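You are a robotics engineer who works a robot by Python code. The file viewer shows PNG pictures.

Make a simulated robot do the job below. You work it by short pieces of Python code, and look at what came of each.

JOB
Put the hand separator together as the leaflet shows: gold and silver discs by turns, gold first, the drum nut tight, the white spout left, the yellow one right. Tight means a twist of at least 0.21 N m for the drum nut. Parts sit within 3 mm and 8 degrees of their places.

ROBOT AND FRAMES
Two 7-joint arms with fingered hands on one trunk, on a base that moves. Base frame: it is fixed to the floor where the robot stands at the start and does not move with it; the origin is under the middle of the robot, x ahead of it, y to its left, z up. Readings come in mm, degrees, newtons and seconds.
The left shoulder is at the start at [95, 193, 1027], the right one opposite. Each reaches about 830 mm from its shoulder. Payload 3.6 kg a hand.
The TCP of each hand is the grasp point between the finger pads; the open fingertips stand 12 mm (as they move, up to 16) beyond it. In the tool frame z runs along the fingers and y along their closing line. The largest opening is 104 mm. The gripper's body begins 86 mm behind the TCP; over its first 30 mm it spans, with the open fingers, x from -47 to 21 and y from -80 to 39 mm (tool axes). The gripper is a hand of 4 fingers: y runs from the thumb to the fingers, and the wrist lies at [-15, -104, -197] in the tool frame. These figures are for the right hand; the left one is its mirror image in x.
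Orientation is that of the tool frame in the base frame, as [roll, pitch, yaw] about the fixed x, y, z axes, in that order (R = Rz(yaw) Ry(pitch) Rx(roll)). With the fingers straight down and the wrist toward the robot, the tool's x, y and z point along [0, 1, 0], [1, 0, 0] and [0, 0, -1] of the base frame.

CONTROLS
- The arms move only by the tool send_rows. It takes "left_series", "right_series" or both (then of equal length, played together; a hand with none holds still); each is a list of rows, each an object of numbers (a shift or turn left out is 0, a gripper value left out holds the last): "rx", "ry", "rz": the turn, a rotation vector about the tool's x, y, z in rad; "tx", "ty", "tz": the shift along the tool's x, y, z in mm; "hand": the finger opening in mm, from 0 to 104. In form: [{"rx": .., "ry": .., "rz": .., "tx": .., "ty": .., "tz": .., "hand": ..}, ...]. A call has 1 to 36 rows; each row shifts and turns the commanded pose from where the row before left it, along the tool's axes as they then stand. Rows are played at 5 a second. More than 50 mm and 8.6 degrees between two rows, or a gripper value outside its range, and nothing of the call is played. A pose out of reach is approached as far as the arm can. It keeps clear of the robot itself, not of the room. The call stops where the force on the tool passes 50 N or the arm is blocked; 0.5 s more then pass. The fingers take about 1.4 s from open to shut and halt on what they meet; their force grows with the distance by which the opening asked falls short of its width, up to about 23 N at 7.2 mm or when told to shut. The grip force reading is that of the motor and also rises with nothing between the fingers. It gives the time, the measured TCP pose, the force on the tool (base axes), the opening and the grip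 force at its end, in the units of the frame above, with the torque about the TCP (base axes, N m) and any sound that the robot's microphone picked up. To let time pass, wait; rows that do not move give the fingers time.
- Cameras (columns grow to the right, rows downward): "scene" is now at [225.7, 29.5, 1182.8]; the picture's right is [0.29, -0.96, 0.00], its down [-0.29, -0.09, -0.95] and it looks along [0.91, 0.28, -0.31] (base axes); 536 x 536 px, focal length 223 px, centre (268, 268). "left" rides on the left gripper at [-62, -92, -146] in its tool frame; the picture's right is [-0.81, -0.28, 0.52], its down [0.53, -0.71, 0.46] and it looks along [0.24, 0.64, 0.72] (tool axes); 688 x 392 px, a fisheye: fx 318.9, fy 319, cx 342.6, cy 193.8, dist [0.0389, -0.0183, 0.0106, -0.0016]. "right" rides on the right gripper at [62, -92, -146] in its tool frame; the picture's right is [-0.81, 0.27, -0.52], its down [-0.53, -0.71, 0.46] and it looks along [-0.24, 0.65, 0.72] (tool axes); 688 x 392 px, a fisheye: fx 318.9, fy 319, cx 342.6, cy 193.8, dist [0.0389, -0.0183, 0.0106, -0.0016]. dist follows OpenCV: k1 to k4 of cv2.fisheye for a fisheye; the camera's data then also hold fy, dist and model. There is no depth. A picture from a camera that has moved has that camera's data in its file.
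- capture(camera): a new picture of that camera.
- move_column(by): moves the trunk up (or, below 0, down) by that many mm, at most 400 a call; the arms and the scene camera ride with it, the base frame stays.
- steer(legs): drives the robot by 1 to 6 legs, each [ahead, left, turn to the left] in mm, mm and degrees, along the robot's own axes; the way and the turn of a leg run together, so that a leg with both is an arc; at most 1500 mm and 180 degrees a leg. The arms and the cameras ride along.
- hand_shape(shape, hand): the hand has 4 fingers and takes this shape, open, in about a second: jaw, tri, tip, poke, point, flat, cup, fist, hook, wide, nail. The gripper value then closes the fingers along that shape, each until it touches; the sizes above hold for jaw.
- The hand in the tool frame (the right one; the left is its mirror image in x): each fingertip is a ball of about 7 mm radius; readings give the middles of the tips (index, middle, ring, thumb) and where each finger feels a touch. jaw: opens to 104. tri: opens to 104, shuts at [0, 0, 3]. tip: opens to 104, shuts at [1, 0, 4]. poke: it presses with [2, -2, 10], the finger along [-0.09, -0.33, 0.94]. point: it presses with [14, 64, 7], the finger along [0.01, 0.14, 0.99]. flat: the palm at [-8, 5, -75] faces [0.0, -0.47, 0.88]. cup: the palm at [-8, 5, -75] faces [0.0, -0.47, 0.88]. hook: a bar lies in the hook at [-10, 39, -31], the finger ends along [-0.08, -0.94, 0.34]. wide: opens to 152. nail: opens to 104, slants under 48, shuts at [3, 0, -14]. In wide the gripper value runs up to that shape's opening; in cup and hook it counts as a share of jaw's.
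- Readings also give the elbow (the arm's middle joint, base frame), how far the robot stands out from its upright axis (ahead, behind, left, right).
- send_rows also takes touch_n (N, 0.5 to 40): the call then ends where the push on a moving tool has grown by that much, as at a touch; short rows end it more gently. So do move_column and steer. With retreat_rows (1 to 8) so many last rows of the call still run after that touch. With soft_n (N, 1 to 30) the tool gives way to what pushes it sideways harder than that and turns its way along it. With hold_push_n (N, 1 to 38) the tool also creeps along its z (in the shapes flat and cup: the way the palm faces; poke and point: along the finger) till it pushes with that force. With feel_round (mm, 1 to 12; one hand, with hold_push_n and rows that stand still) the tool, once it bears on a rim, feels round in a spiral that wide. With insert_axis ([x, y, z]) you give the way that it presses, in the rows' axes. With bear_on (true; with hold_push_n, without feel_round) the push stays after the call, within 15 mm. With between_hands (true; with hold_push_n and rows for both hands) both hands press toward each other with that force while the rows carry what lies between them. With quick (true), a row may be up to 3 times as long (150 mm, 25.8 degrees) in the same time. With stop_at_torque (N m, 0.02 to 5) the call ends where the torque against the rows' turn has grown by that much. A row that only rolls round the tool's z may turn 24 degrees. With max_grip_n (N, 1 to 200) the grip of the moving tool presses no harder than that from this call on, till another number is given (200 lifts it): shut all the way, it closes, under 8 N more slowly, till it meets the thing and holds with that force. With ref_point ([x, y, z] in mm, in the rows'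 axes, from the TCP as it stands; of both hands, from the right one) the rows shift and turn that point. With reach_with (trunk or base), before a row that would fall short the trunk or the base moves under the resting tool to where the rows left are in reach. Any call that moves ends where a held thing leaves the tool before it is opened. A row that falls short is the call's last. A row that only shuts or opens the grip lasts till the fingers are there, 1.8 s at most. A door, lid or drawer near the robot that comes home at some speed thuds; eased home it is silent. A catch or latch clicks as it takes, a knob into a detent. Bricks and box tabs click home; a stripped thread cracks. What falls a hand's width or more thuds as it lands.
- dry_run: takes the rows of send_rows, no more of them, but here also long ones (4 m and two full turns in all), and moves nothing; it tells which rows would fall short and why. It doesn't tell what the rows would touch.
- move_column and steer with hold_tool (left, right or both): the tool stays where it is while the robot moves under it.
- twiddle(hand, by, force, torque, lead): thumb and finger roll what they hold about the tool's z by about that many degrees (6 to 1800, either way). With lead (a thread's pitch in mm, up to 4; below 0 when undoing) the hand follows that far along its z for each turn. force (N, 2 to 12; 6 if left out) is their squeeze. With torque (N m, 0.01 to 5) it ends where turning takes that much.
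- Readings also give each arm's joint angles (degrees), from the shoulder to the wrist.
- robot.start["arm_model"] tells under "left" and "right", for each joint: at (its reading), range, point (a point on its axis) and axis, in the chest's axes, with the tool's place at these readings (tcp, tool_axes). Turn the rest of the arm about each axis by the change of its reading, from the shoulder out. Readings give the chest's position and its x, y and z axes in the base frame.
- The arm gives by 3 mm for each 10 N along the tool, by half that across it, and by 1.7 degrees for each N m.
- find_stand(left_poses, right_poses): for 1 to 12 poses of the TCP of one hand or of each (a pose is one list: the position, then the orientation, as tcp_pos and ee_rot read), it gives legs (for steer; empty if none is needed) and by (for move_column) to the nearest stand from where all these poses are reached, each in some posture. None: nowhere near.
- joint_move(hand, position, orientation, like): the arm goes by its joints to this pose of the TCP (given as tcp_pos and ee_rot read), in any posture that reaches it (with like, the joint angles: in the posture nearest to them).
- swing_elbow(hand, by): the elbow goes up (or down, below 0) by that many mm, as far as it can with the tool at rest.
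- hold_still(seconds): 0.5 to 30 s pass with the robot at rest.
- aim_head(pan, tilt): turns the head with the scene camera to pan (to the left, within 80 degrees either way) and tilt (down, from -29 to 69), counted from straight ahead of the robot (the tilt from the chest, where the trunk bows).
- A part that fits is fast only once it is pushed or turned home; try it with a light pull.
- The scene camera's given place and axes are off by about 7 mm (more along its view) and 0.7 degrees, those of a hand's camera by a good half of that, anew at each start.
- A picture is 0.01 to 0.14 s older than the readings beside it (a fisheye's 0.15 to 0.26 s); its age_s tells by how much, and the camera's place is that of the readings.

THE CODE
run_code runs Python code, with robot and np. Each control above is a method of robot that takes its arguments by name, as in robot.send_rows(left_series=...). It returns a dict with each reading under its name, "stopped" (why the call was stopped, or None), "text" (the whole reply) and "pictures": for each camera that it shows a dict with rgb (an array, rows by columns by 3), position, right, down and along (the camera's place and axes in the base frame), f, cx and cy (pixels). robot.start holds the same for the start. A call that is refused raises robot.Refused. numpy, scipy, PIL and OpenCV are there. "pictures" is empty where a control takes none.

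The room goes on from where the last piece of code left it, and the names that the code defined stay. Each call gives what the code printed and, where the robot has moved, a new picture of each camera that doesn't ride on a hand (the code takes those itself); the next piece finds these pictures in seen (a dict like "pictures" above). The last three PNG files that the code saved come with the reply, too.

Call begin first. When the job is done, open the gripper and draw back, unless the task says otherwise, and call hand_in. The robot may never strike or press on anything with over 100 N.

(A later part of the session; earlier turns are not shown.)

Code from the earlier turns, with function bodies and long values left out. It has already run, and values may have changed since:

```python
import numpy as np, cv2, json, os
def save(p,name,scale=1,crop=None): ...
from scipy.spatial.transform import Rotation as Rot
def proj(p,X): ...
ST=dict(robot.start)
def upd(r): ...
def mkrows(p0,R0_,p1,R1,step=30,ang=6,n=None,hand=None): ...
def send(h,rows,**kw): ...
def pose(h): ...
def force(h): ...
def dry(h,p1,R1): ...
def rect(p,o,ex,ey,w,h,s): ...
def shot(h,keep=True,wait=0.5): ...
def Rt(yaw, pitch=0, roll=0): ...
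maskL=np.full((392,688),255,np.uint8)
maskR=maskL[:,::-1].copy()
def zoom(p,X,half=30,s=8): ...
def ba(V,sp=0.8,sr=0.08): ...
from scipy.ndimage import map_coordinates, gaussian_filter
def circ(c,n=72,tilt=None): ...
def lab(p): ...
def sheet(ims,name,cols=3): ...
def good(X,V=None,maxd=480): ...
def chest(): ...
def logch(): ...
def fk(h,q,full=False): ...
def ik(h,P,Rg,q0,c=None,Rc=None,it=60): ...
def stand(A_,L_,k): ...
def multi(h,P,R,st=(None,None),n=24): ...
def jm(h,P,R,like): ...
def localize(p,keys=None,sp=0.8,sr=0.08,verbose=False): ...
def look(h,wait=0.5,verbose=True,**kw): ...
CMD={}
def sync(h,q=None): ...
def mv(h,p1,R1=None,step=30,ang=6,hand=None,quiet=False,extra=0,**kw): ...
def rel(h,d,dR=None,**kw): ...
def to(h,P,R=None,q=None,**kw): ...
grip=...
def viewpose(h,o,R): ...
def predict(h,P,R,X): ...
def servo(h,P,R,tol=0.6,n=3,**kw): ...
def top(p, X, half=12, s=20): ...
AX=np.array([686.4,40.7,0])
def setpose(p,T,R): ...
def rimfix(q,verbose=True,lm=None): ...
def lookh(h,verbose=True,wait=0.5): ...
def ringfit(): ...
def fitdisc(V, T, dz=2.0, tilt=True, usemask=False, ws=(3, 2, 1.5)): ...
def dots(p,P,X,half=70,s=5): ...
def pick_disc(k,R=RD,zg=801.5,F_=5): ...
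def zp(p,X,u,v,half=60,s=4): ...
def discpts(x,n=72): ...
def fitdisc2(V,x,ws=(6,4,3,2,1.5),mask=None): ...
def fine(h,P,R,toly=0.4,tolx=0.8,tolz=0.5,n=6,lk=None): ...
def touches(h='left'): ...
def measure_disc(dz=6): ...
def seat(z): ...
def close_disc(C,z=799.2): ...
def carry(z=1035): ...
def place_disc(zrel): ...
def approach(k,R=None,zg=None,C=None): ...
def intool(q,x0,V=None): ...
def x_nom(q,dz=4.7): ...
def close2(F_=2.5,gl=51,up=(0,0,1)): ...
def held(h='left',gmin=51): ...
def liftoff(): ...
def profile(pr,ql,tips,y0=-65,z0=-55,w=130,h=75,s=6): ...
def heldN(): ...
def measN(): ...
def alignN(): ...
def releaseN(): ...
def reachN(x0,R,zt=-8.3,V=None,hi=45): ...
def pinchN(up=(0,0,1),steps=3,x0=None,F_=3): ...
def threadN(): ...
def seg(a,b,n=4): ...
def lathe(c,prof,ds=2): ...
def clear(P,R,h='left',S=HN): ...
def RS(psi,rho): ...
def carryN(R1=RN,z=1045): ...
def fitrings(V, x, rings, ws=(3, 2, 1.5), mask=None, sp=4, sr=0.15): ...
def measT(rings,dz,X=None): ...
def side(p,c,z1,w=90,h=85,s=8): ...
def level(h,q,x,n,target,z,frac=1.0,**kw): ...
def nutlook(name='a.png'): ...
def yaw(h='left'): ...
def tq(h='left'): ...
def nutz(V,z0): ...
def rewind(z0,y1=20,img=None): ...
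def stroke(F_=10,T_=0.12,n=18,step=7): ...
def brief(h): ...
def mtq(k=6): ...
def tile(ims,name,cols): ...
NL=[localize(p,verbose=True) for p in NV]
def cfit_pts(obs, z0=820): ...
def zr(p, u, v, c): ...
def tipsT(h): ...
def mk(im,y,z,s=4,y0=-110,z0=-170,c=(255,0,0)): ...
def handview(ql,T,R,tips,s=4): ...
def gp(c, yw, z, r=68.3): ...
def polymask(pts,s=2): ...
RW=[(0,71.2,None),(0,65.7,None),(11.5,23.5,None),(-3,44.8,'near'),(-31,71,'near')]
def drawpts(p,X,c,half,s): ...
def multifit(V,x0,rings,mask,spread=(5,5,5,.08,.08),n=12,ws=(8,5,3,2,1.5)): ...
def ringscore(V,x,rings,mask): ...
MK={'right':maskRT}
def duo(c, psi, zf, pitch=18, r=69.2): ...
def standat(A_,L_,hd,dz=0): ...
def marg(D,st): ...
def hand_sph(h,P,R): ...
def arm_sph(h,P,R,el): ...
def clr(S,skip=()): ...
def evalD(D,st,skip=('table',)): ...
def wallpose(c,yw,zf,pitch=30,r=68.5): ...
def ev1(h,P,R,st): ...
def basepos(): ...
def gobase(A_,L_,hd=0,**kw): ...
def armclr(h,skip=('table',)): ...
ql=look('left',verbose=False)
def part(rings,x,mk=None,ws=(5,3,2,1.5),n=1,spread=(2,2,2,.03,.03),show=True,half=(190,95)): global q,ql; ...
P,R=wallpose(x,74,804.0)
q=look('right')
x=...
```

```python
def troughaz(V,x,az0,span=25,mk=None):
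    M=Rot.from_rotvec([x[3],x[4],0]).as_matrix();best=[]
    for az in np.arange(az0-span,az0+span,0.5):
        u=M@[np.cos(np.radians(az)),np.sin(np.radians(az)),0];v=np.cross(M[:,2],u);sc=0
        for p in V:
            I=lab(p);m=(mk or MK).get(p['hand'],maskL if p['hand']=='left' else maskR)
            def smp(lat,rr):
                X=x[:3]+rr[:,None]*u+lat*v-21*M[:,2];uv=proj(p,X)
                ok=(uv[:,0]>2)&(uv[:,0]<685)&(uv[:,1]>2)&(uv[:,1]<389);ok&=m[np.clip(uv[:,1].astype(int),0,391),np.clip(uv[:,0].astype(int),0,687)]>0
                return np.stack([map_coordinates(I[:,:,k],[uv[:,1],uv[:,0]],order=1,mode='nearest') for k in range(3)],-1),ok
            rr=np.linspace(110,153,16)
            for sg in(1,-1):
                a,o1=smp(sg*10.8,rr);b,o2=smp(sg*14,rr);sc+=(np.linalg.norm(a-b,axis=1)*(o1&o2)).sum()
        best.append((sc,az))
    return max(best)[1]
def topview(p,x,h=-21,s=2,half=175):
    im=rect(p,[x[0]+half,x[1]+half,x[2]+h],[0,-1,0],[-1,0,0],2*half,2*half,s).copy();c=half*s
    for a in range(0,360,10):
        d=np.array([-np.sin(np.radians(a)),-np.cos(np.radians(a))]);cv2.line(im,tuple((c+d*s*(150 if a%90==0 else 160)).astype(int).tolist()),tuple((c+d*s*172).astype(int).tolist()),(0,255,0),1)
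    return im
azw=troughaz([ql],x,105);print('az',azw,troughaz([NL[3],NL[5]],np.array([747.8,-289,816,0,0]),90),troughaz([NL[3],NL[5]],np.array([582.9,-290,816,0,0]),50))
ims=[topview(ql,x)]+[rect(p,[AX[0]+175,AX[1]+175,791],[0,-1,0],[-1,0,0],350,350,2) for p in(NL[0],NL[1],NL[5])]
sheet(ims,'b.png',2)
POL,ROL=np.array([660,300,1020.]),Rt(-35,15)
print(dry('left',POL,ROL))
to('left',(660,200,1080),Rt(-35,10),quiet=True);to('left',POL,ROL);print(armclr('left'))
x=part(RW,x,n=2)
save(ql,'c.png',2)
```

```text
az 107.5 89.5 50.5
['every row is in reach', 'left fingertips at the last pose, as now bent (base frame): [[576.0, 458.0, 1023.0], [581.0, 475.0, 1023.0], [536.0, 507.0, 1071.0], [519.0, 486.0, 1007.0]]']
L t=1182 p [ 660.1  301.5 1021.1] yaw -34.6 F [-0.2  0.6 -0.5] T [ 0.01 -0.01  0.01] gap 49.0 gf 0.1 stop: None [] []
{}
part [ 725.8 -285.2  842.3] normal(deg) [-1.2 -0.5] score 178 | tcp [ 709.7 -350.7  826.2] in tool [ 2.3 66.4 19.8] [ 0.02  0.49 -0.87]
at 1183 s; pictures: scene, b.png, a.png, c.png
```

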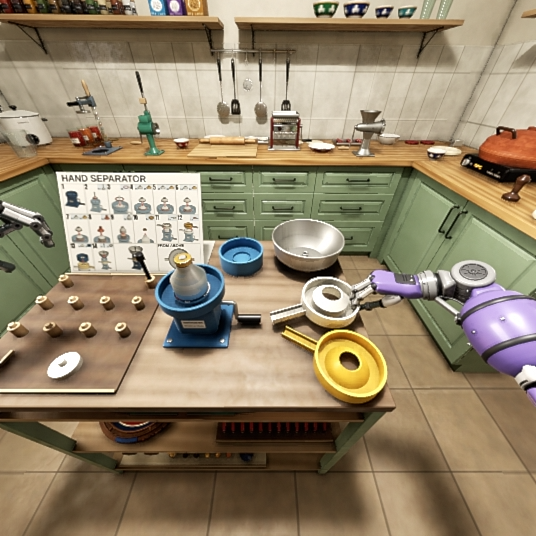

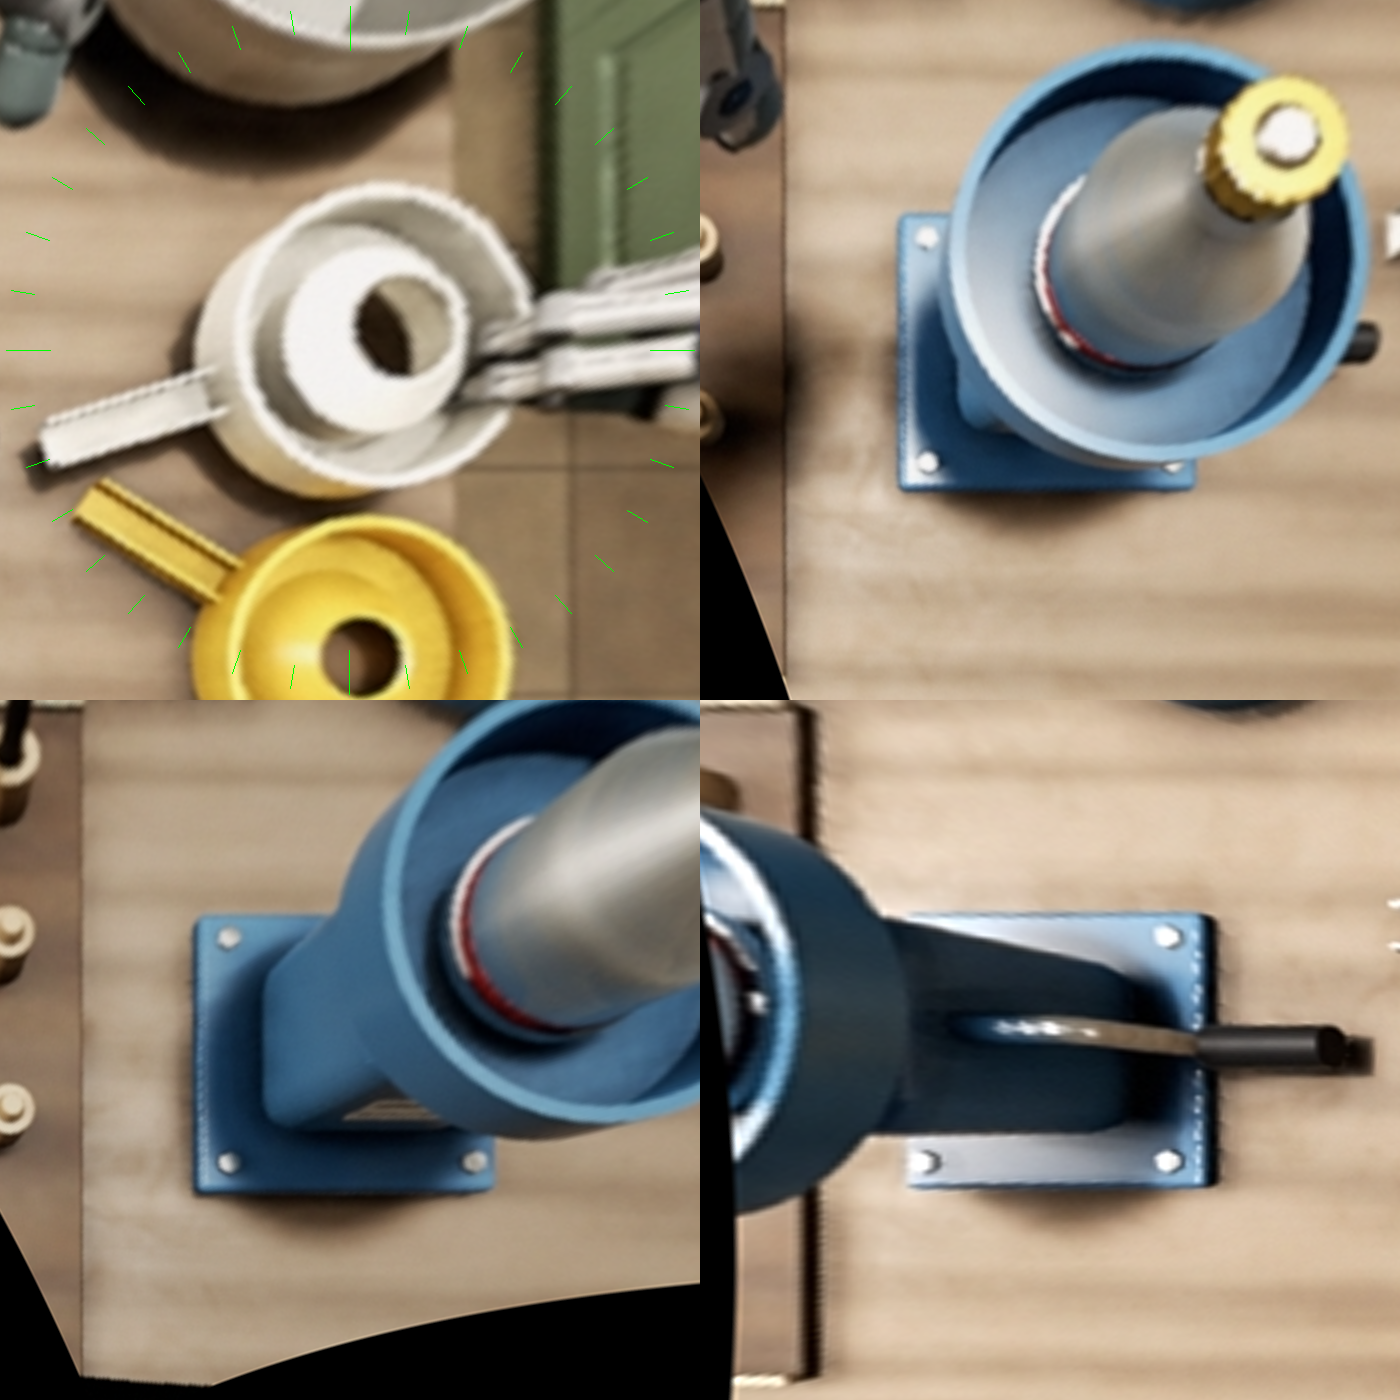

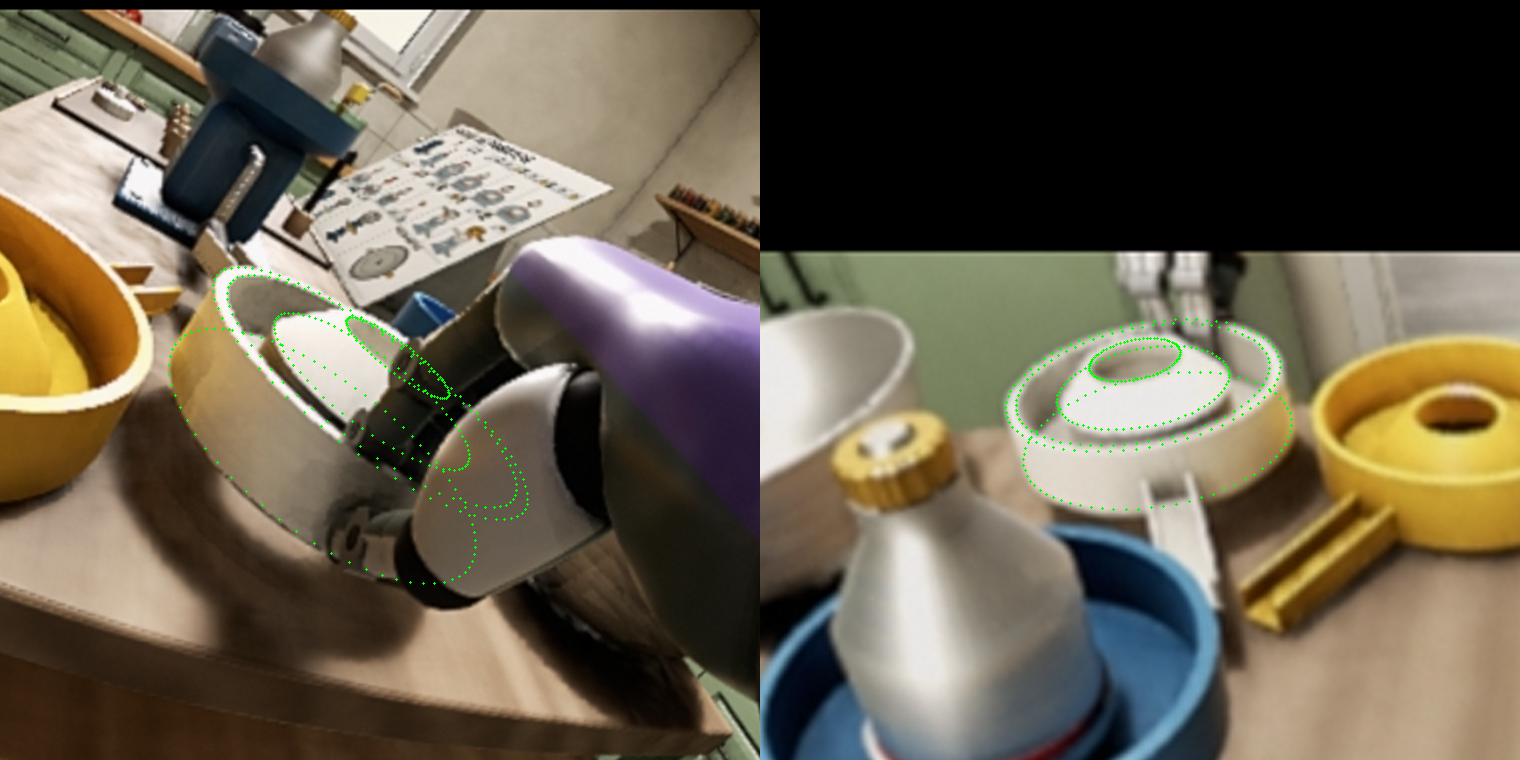

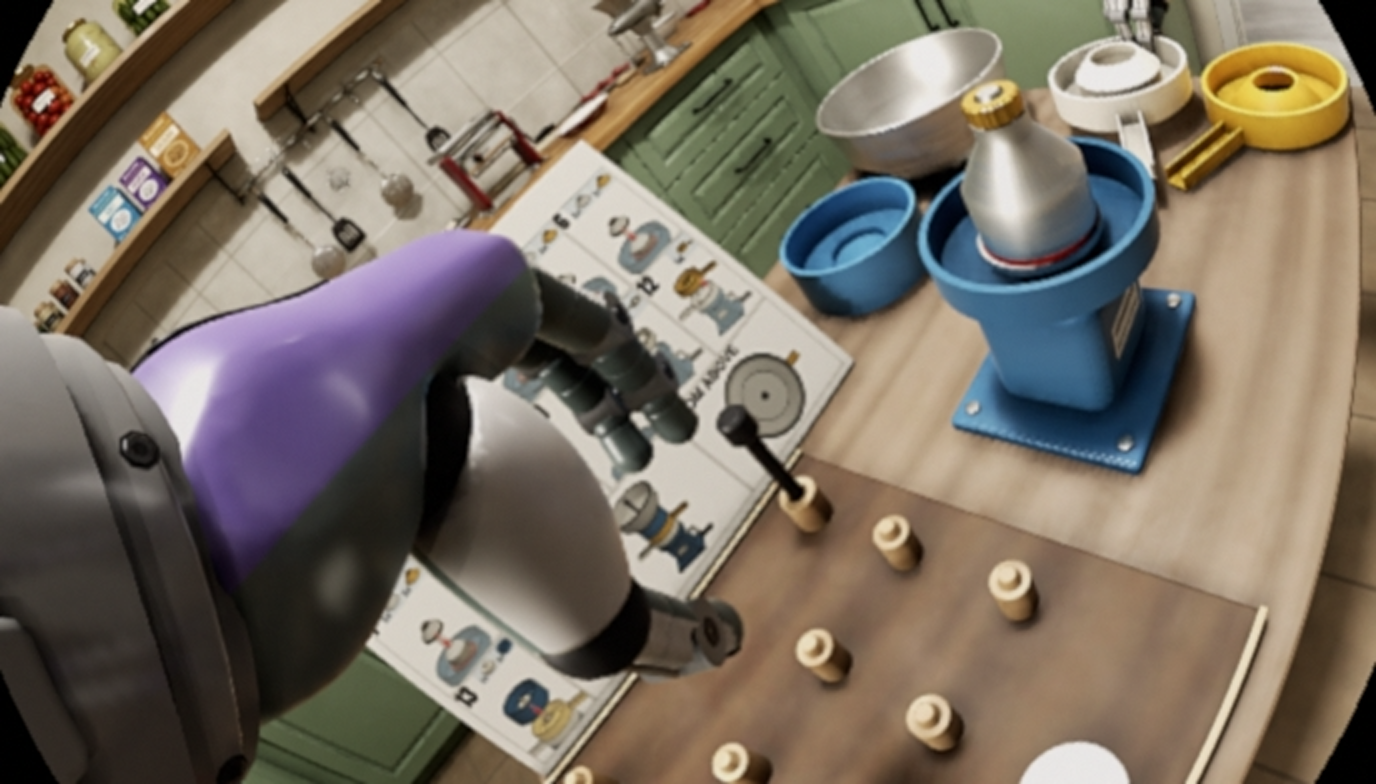

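```python
for P_,R_ in[((660,300,1020),(-35,15,0)),((660,300,1020),(-40,25,-12)),((680,290,1030),(-40,25,-20)),((680,290,1050),(-45,30,-10))]:
    print(P_,R_,predict('left',np.array(P_,float),Rt(*R_),np.array([[686,41,1050],[686,41,918],[686,198,930],[615,41,918]])),dry('left',P_,Rt(*R_))[0])
def carrypose(x,q,target,dyaw=0,lev=1.0):
    # hand pose that brings the held part (rim centre x, normal from x[3:5]) level to target, turned by dyaw
    dR=Rot.from_euler('z',dyaw,degrees=True).as_matrix()@Rot.from_rotvec([-x[3]*lev,-x[4]*lev,0]).as_matrix()
    return np.array(target,float)-dR@(x[:3]-q['tcp']),dR@q['R']
def dryw(h,wps):
    p,R=pose(h);rows=[]
    for P_,R_ in wps: rows+=mkrows(p,R,np.array(P_,float),R_,step=60,ang=12);p,R=np.array(P_,float),R_
    return robot.dry_run(**{h+'_series':rows[:36]})['text'].split('\n')[:2]
P1,R1=carrypose(x,q,[x[0],x[1],1048],0,0);P2,R2=carrypose(x,q,[AX[0],AX[1],1048],-18,0);P3,R3=carrypose(x,q,[AX[0],AX[1],948],-18,0)
print(P1,P2,dryw('right',[(P1,R1),(P2,R2),(P3,R3)]))
```

```text
(660, 300, 1020) (-35, 15, 0) [[467.95  -3.09]
 [513.13 103.85]
 [447.55 205.98]
 [572.99 105.17]] every row is in reach
(660, 300, 1020) (-40, 25, -12) [[459.82  63.79]
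 [489.51 165.63]
 [429.28 245.6 ]
 [544.54 165.82]] every row is in reach
(680, 290, 1030) (-40, 25, -20) [[470.57  93.87]
 [485.48 197.14]
 [429.14 275.84]
 [540.88 202.33]] every row is in reach
(680, 290, 1050) (-45, 30, -10) [[469.42 100.58]
 [501.86 199.22]
 [452.72 286.39]
 [556.88 195.68]] every row is in reach
[ 709.74 -350.67 1031.88] [ 650.86  -16.63 1031.88] ['every row is in reach', 'right fingertips at the last pose, as now bent (base frame): [[625.0, 180.0, 933.0], [642.0, 175.0, 934.0], [643.0, 127.0, 987.0], [628.0, 165.0, 927.0]]']
at 1183 s; pictures: scene
```

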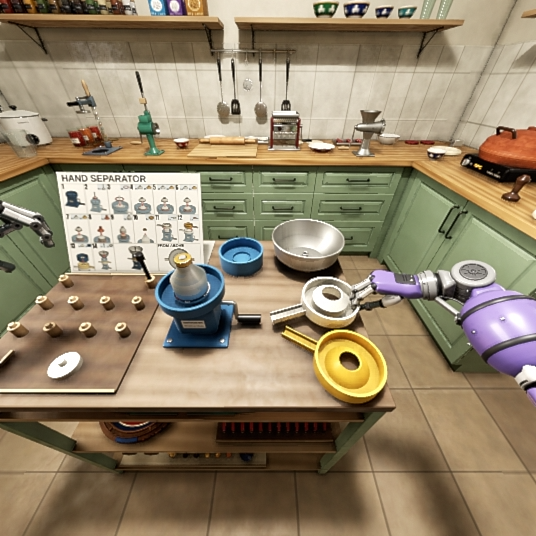

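```python
POL,ROL=np.array([680,295,1045.]),Rt(-42,27,-15)
to('left',POL,ROL);print(armclr('left'))
def smooth(h,P,R,vmax=20,ang=3,q=None,**kw):
    # eased move
    sync(h,q);p0,R0_=CMD[h];P=np.array(P,float);rv=Rot.from_matrix(R0_.T@R).as_rotvec()
    n=max(2,int(np.ceil(1.57*max(np.linalg.norm(P-p0)/vmax,np.degrees(np.linalg.norm(rv))/ang))))
    s=(1-np.cos(np.linspace(0,np.pi,n+1)))/2;rows=[]
    for a,b in zip(s[:-1],s[1:]):
        rows+=mkrows(p0+(P-p0)*a,R0_@Rot.from_rotvec(rv*a).as_matrix(),p0+(P-p0)*b,R0_@Rot.from_rotvec(rv*b).as_matrix(),n=1)
    r=send(h,rows,**kw);CMD[h]=(P,R);brief(h);return r
smooth('right',P1,R1,vmax=25)
x=part(RW,x+[0,0,1048-x[2],0,0],n=2,show=False)
if abs(x[2]-1048)<6:
    smooth('right',P2,R2,vmax=30)
    x=part(RW,[AX[0],AX[1],1048,0,0],n=4)
    print('az',troughaz([ql],x,90),ST['right_joint angles'],armclr('right'))
```

```text
L t=1184 p [ 679.4  292.8 1042.5] yaw -42.0 F [ 0.4 -0.2 -0.9] T [0.   0.01 0.01] gap 49.0 gf 0.0 stop: None [] []
{}
R t=1187 p [ 707.1 -349.9 1031.9] yaw 74.3 F [-0.6 -0.3 -1.1] T [-0.09  0.02  0.  ] gap 4.8 gf 6.6 stop: None ['right_touch: [[8.7, 6.5, -0.9], [-9.5, 3.4, 1.0], -, [1.3, -3.5, 4.5]]'] []
part [ 725.7 -285.9 1045.2] normal(deg) [ 2.2 -1.9] score 94 | tcp [ 708.5 -349.8 1031.4] in tool [ 0.8 64.1 21.1] [-0.05  0.48 -0.88]
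R t=1192 p [ 653.2  -16.1 1032.2] yaw 56.3 F [ 0.1 -0.  -1. ] T [-0.05  0.04  0.  ] gap 1.9 gf 1.2 stop: None ['right_touch: [[8.9, 6.9, -1.8], [-8.7, 6.3, 1.5], -, [-0.8, -13.5, 12.4]]'] []
part [ 685.7   46.5 1050.3] normal(deg) [ 4.  -3.6] score 83 | tcp [ 653.   -16.9 1032.5] in tool [ 8.1 70.2 20.4] [-0.09  0.49 -0.87]
az 99.0 [86.8, 18.7, -45.6, 118.2, 47.6, -66.5, 18.5] {'hous': 76}
at 1192 s; pictures: scene, a.png
```

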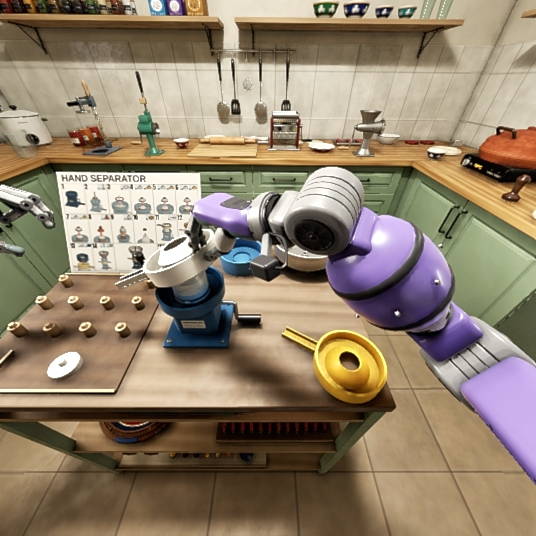

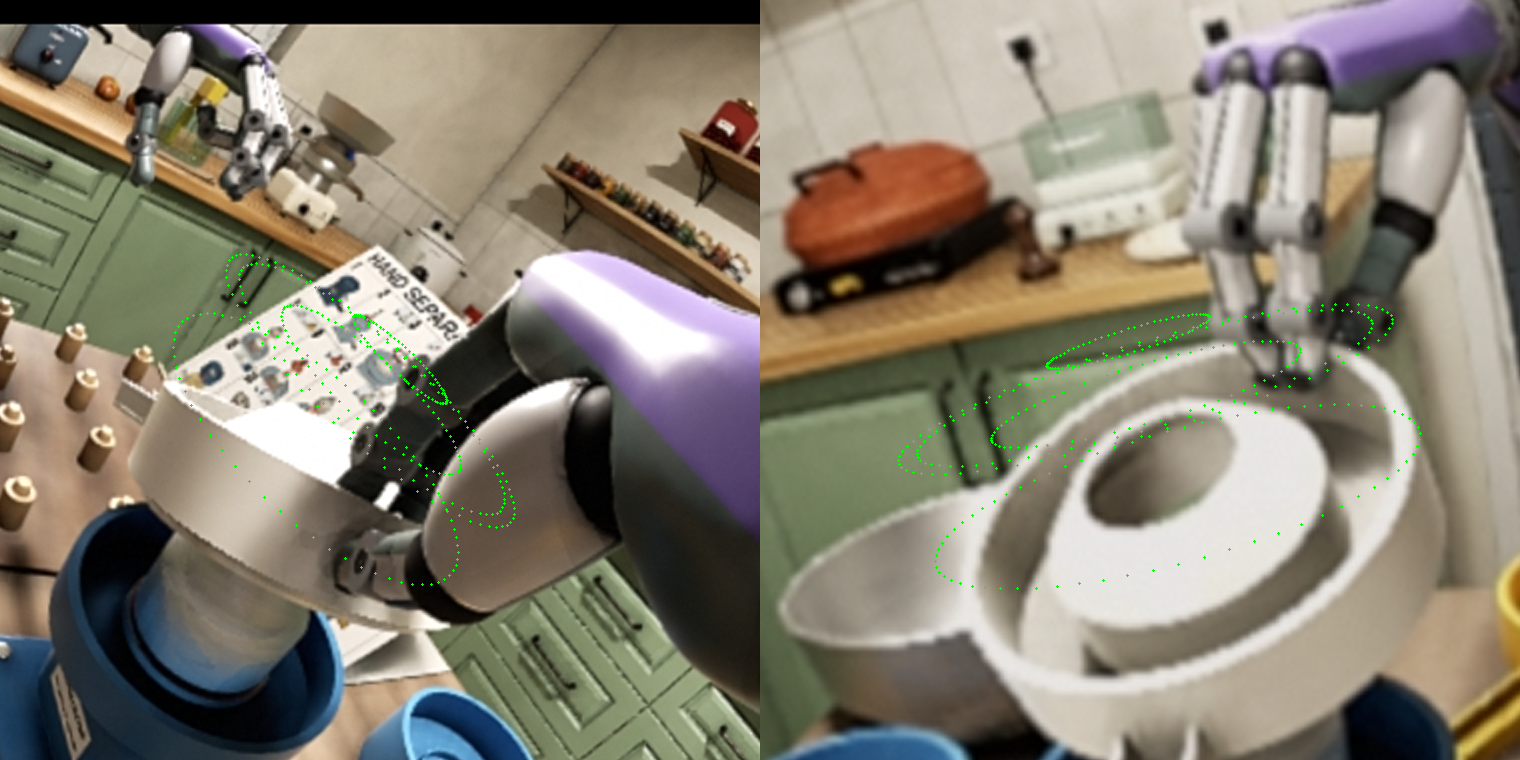

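```python
best=None
for tx in(-0.3,-0.45):
  for ty in(0.1,0.3):
    b=multifit([q,ql],[684,38,1016,tx,ty],RW,MK,spread=(4,4,4,.05,.05),n=4)
    if best is None or b[0]>best[0]: best=b
sc,x,nn,X=best;print(sc,x.round(2),nn.round(3),np.degrees(np.arccos(nn[2])),'hole',x[:3]+11.5*nn,'bottom',x[:3]-33*nn)
sheet([drawpts(q,X,x[:3],190,2),drawpts(ql,X,x[:3],127,3)[:760,:760]],'a.png',2)
print(ST['right_fingertips'],ST['right_gripper_force'],touches('right'),force('right'))
```

```text
199.18941978265406 [ 685.01   44.95 1014.24   -0.35    0.11] [0.11 0.35 0.93] 21.30254142674937 hole [ 686.26   48.94 1024.96] bottom [681.45  33.51 983.5 ]
[[9.2, 10.1, 4.6], [-9.4, 9.6, 4.0], [-25.1, -6.8, -56.1], [-0.2, -11.5, 3.1]] 0.6 ['right_touch: [[8.8, 7.5, -0.7], [-9.8, 6.7, 0.9], -, [-1.5, -11.9, 11.6]]'] [ 0.49 -0.46  0.1 ]
at 1192 s; pictures: a.png
```

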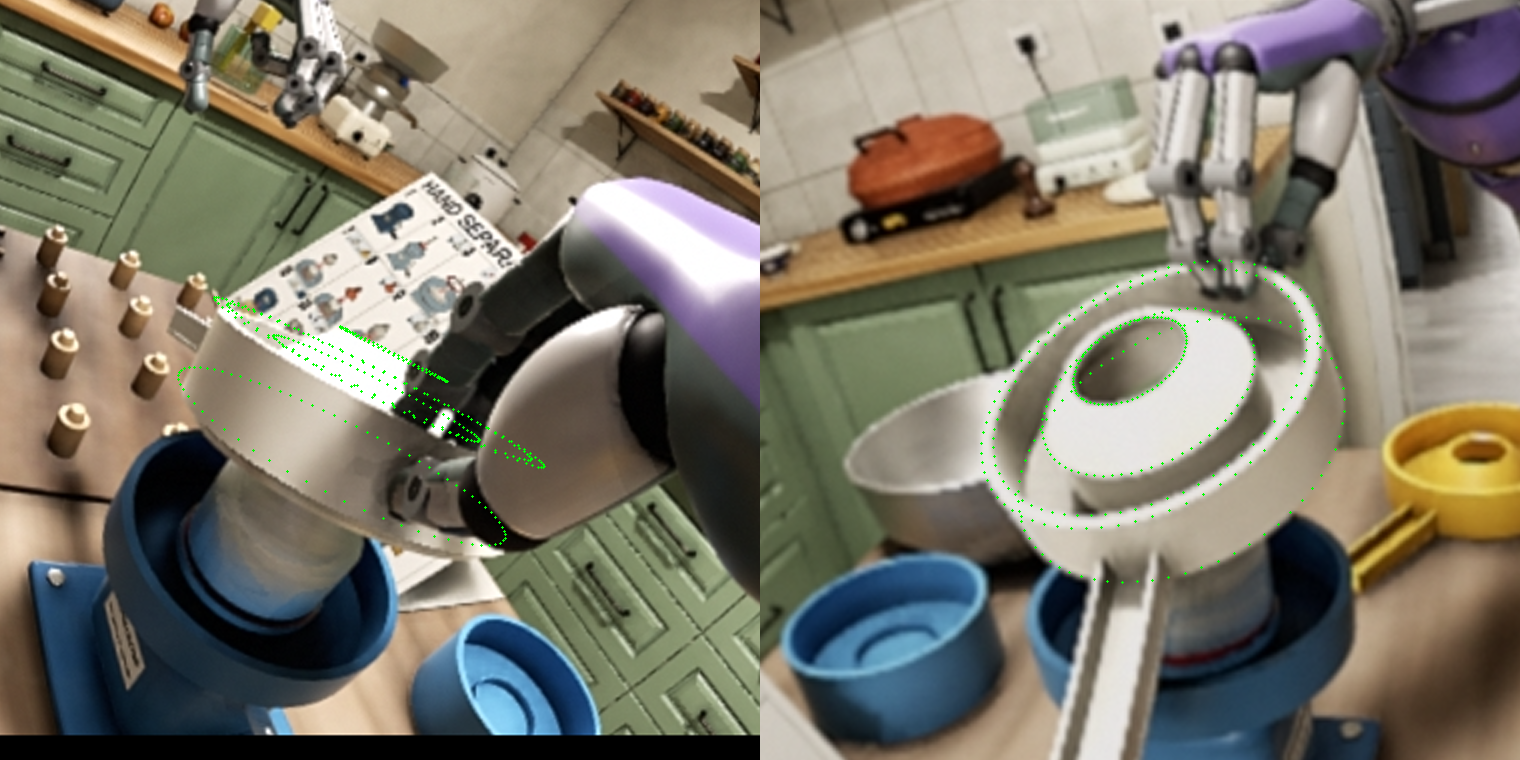

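```python
Pa,Ra=carrypose(x,q,[AX[0],AX[1],1000-11.5],0,0.95);Pb,Rb=carrypose(x,q,[AX[0],AX[1],949],0,0.95)
d=dryw('right',[(Pa,Ra),(Pb,Rb)]);print(Pa,Pb,d[0],clr(hand_sph('right',Pb,Rb)),troughaz([ql],x,95))
if d[0].startswith('every'):
    smooth('right',Pa,Ra,vmax=8,ang=3,q=q)
    q=shot('right',False,0);ql=shot('left',False,0)
    tile([ql['rgb'],q['rgb']],'a.png',2)
```

```text
[653.74 -23.14 981.95] [653.74 -23.14 942.45] every row is in reach {'hous': np.float64(40.63430097815675), 'crank': np.float64(71.63878330563111), 'cham': np.float64(220.7391898572785), 'bowl': np.float64(229.9553977901417), 'plug': np.float64(275.5304665368303), 'table': np.float64(154.6073699241806), 'leaf': np.float64(303.41292594416103)} 92.0
R t=1195 p [653.7 -24.3 980.9] yaw 50.6 F [ 0.1 -0.9 -0.8] T [-0.07  0.05  0.  ] gap 2.2 gf 0.1 stop: None ['right_touch: [[8.8, 7.5, 1.1], [-9.2, 8.0, 1.1], -, [-3.3, -12.9, 12.2]]'] []
at 1195 s; pictures: scene, a.png
```

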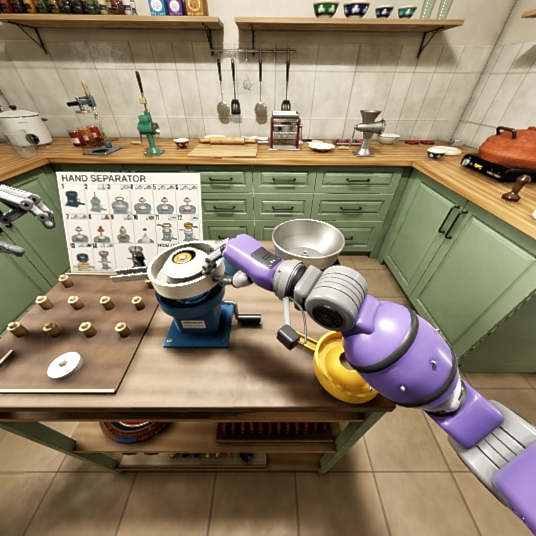

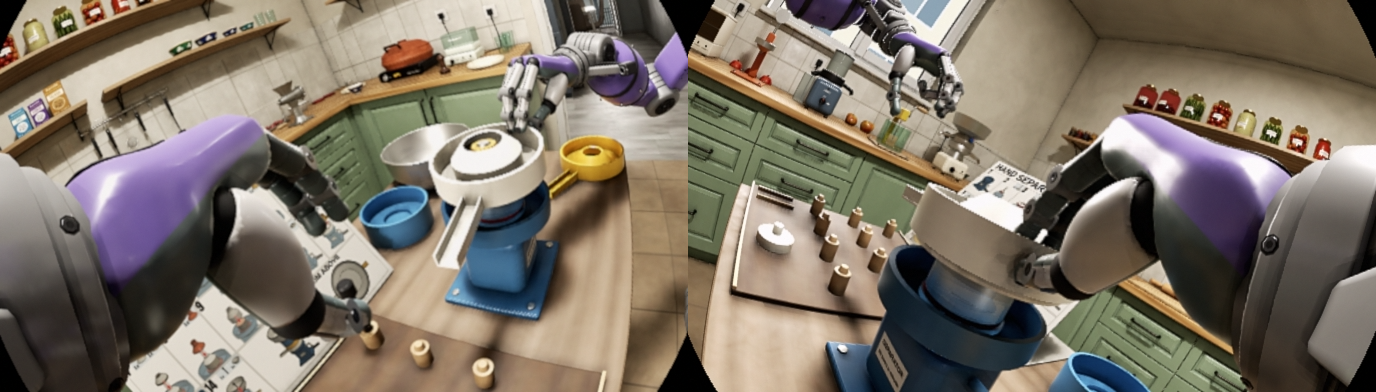

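```python
q=localize(q,verbose=True);ql=localize(ql,verbose=True)
sc,x,nn,X=multifit([q,ql],[AX[0],AX[1],986,-0.04,0],RW,MK,spread=(2,2,2,.03,.03),n=8)
print(sc,x.round(2),np.degrees(nn[:2]).round(1),'hole',x[:3]+11.5*nn,'bottom',x[:3]-33*nn,'az',troughaz([ql],x,90))
HR=[(0,71,'near'),(0,66,'far')]
for p in(q,ql): print(fitrings([p],[AX[0],AX[1],918.6,0,0],[(0,71,'near'),(0,66,'near'),(-27,71,'near')],mask=MK,sr=0.002,sp=1.5,ws=(2,1.5))[0].round(2))
X=np.vstack([X,circ([*AX[:2],918.6,71])])
sheet([drawpts(q,X,x[:3]-[0,0,30],190,2),drawpts(ql,X,x[:3]-[0,0,30],95,4)],'a.png',2)
```

```text
loc [653.97 -24.98 980.39] z [ 0.36  0.67 -0.65] corr [ 0.42 -0.42 -0.69 -0.27  0.   -0.09] n 51 med 0.27 sd [0.59 0.54 0.35]
loc [ 679.52  293.22 1042.28] z [ 0.15 -0.48 -0.86] corr [-0.32  0.13 -0.67  0.03  0.06  0.03] n 882 med 0.16 sd [0.15 0.17 0.17]
193.6797136358406 [687.37  38.43 982.72  -0.06   0.01] [0.7 3.5] hole [687.52  39.13 994.2 ] bottom [686.94  36.42 949.79] az 91.5
[687.03  41.47 918.46  -0.    -0.  ]
[687.1   38.86 917.36  -0.    -0.  ]
at 1195 s; pictures: a.png
```

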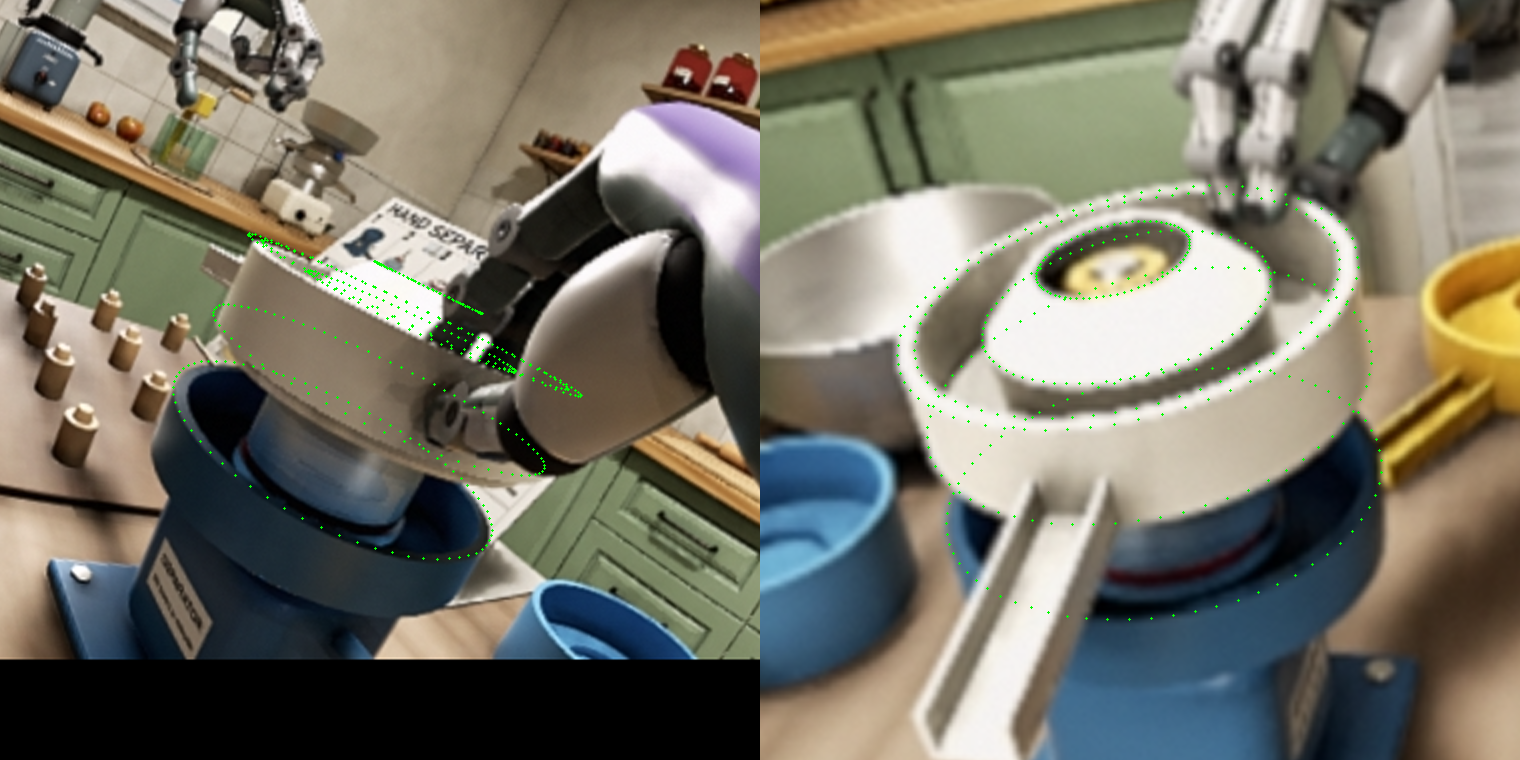

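```python
Pa,Ra=carrypose(x,q,[AX[0]+0.4,AX[1],959],-1,0.8)
smooth('right',Pa,Ra,vmax=5,ang=2,q=q)
q=shot('right',False,0);ql=shot('left',False,0)
q=localize(q,verbose=True);ql=localize(ql,verbose=True)
RW2=RW+[(-35,64.5,'near')]
sc,x,nn,X=multifit([q,ql],[AX[0],AX[1],958,-0.02,0],RW,MK,spread=(2,2,2,.03,.03),n=8)
print(sc,x.round(2),np.degrees(nn[:2]).round(1),'hole',x[:3]+11.5*nn,'bottom',x[:3]-33*nn,'az',troughaz([ql],x,90))
for p in(q,ql): print(fitrings([p],[AX[0],AX[1],918.6,0,0],[(0,71,'near'),(-27,71,'near')],mask=MK,sr=0.002,sp=1.5,ws=(2,1.5))[0].round(2))
X=np.vstack([X,circ([*AX[:2],918.6,71])])
sheet([drawpts(q,X,x[:3]-[0,0,30],127,3)[:760,:760],drawpts(ql,X,x[:3]-[0,0,30],95,4)],'a.png',2)
```

```text
R t=1197 p [652.9 -21.  953.6] yaw 48.2 F [ 0.1 -0.6 -1.4] T [-0.08  0.08  0.  ] gap 2.2 gf 0.5 stop: None ['right_touch: [[8.3, 6.8, 1.0], [-9.2, 7.5, 1.0], -, [-2.6, -13.4, 12.4]]'] []
loc [654.48 -19.77 954.02] z [ 0.38  0.7  -0.61] corr [ 1.36  0.5   0.83 -0.04 -0.01 -0.01] n 54 med 0.40 sd [0.36 0.64 0.48]
loc [ 679.44  293.33 1042.33] z [ 0.15 -0.48 -0.86] corr [-0.36  0.22 -0.68  0.03  0.06  0.03] n 901 med 0.16 sd [0.15 0.2  0.2 ]
179.712318628686 [687.42  42.78 958.72  -0.01  -0.02] [-1.3  0.7] hole [687.15  42.92 970.22] bottom [688.17  42.36 925.73] az 90.5
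[687.23  40.76 918.79   0.     0.  ]
[687.02  38.87 917.74  -0.    -0.  ]
at 1197 s; pictures: scene, a.png
```

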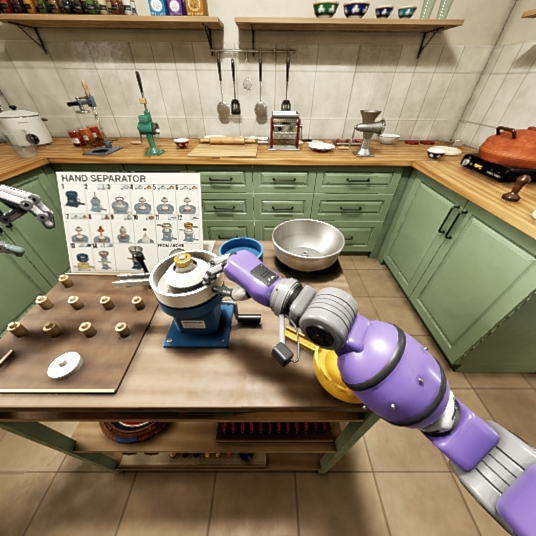

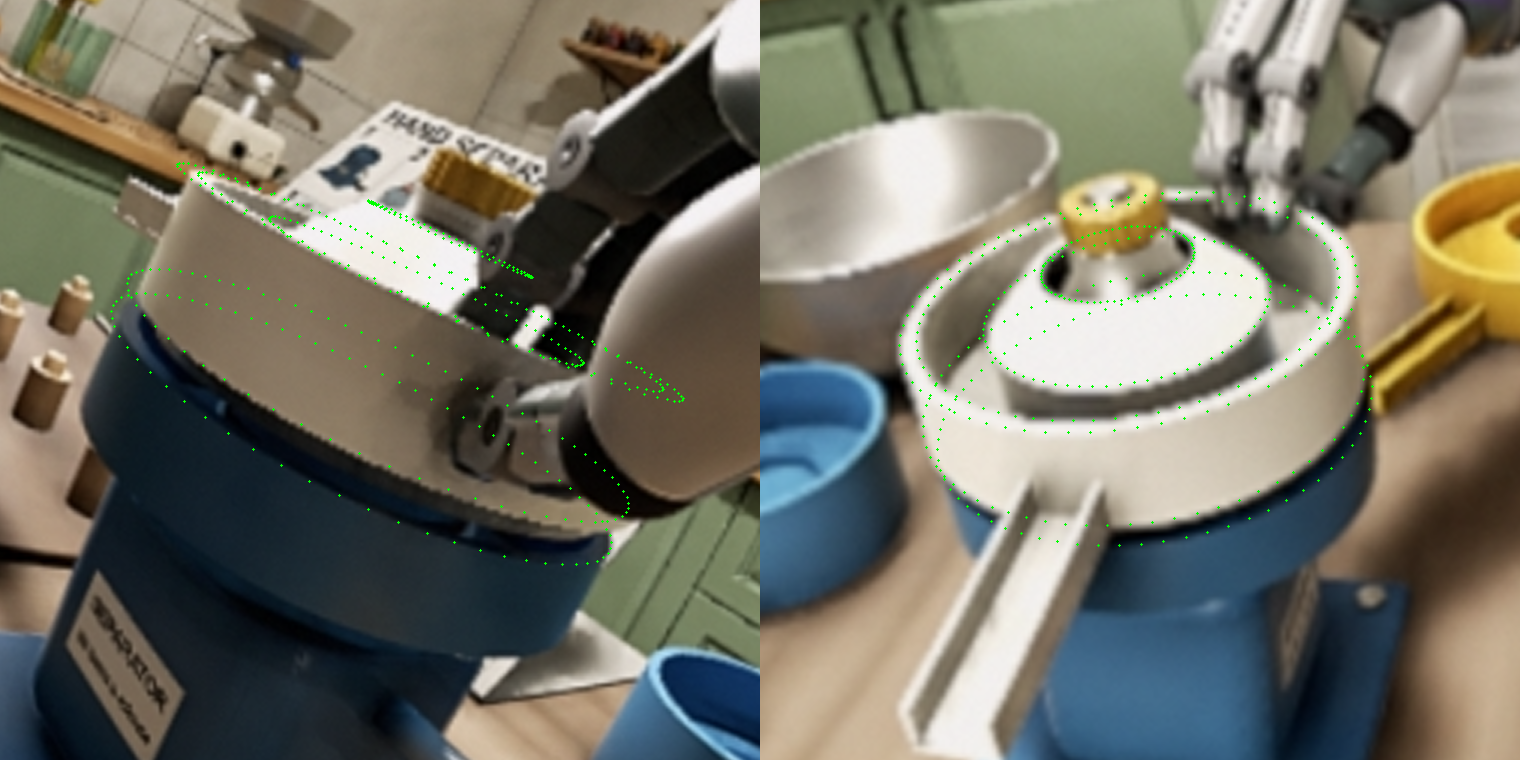

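```python
p0,R0_=CMD['right']
rows=mkrows(p0,R0_,p0+[-1.1,-2,-2],R0_,n=2)+mkrows(p0,R0_,p0+[0,0,-9.5],R0_,n=5)
send('right',rows,touch_n=3);brief('right')
q=shot('right',False,0);ql=shot('left',False,0)
q=localize(q,verbose=True);ql=localize(ql,verbose=True)
sc,x,nn,X=multifit([q,ql],[AX[0],AX[1],949,0,0],RW,MK,spread=(2,2,2,.03,.03),n=8)
print(sc,x.round(2),np.degrees(nn[:2]).round(1),'hole',x[:3]+11.5*nn,'bottom',x[:3]-33*nn,'az',troughaz([ql],x,90))
sheet([zoom(q,x[:3]-[0,0,30],127,3)[:760,:760],zoom(ql,x[:3]-[0,0,30],95,4)],'a.png',2)
```

```text
R t=1199 p [651.4 -23.  944.4] yaw 48.2 F [ 0.6  0.5 -0.5] T [-0.05  0.02  0.03] gap 2.7 gf 1.8 stop: stopped in row 7 (right hand): the force on the tool changed by as much as was asked; the commanded pose now lies on the row's line, as far along as the tool got ['right_touch: [[9.3, 7.7, -0.9], [-8.8, 7.3, 1.3], -, [2.3, -10.9, 10.6]]'] []
loc [651.09 -23.56 944.12] z [ 0.38  0.7  -0.61] corr [-0.32 -0.42 -0.   -0.07  0.03 -0.12] n 57 med 0.54 sd [0.3  0.24 0.45]
loc [ 679.34  293.35 1042.15] z [ 0.15 -0.48 -0.86] corr [-0.37  0.21 -0.9   0.03  0.06  0.04] n 907 med 0.17 sd [0.13 0.17 0.15]
181.42945142011857 [685.54  36.88 953.68   0.05  -0.04] [-2.1 -3. ] hole [685.12  36.29 965.16] bottom [686.75  38.59 920.74] az 92.5
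at 1199 s; pictures: scene, a.png
```

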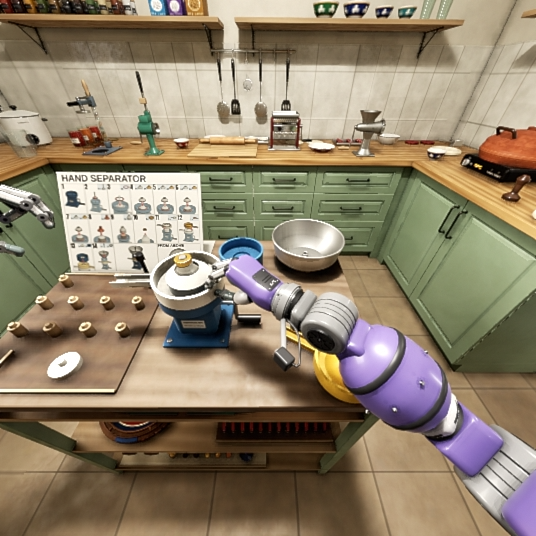

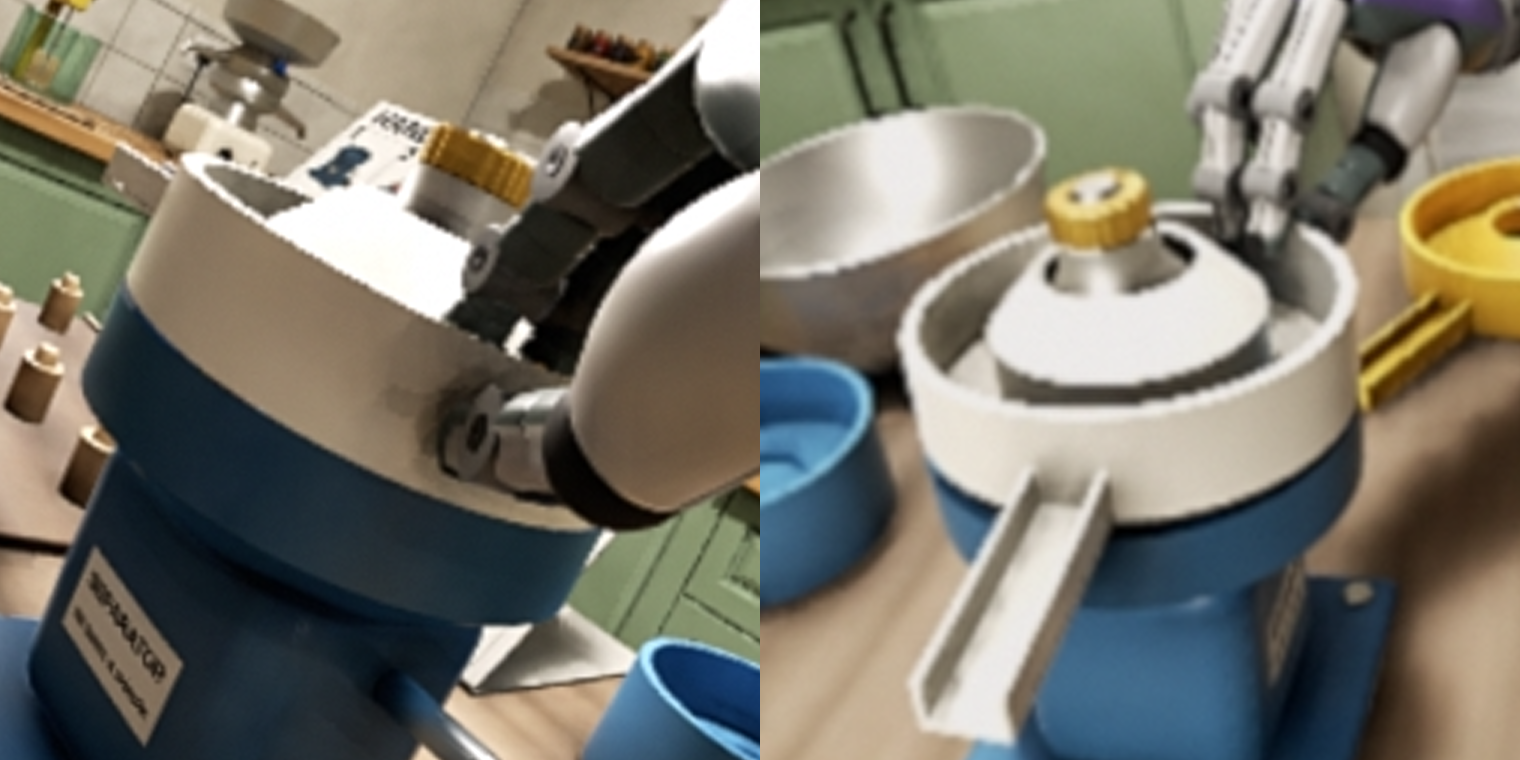

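```python
grip('right',18,4);brief('right')
x=part(RW,[AX[0],AX[1],949.5,0,0],n=6,show=False);print('az',troughaz([ql],x,90))
sheet([zoom(q,x[:3]-[0,0,30],127,3)[:760,:760],zoom(ql,x[:3]-[0,0,30],95,4)],'a.png',2)
```

```text
R t=1201 p [651.5 -22.9 944.4] yaw 48.2 F [-0.5 -0.2  0.2] T [-0.02  0.02  0.04] gap 17.9 gf 0.1 stop: None ['right_mean force: [-0.16, 0.51, 0.07]'] []
part [685.1  42.9 952.2] normal(deg) [-0.3 -1.3] score 180 | tcp [652.  -23.6 945. ] in tool [10.1 49.9 54.6] [ 0.1   0.77 -0.62]
az 93.0
at 1202 s; pictures: scene, a.png
```

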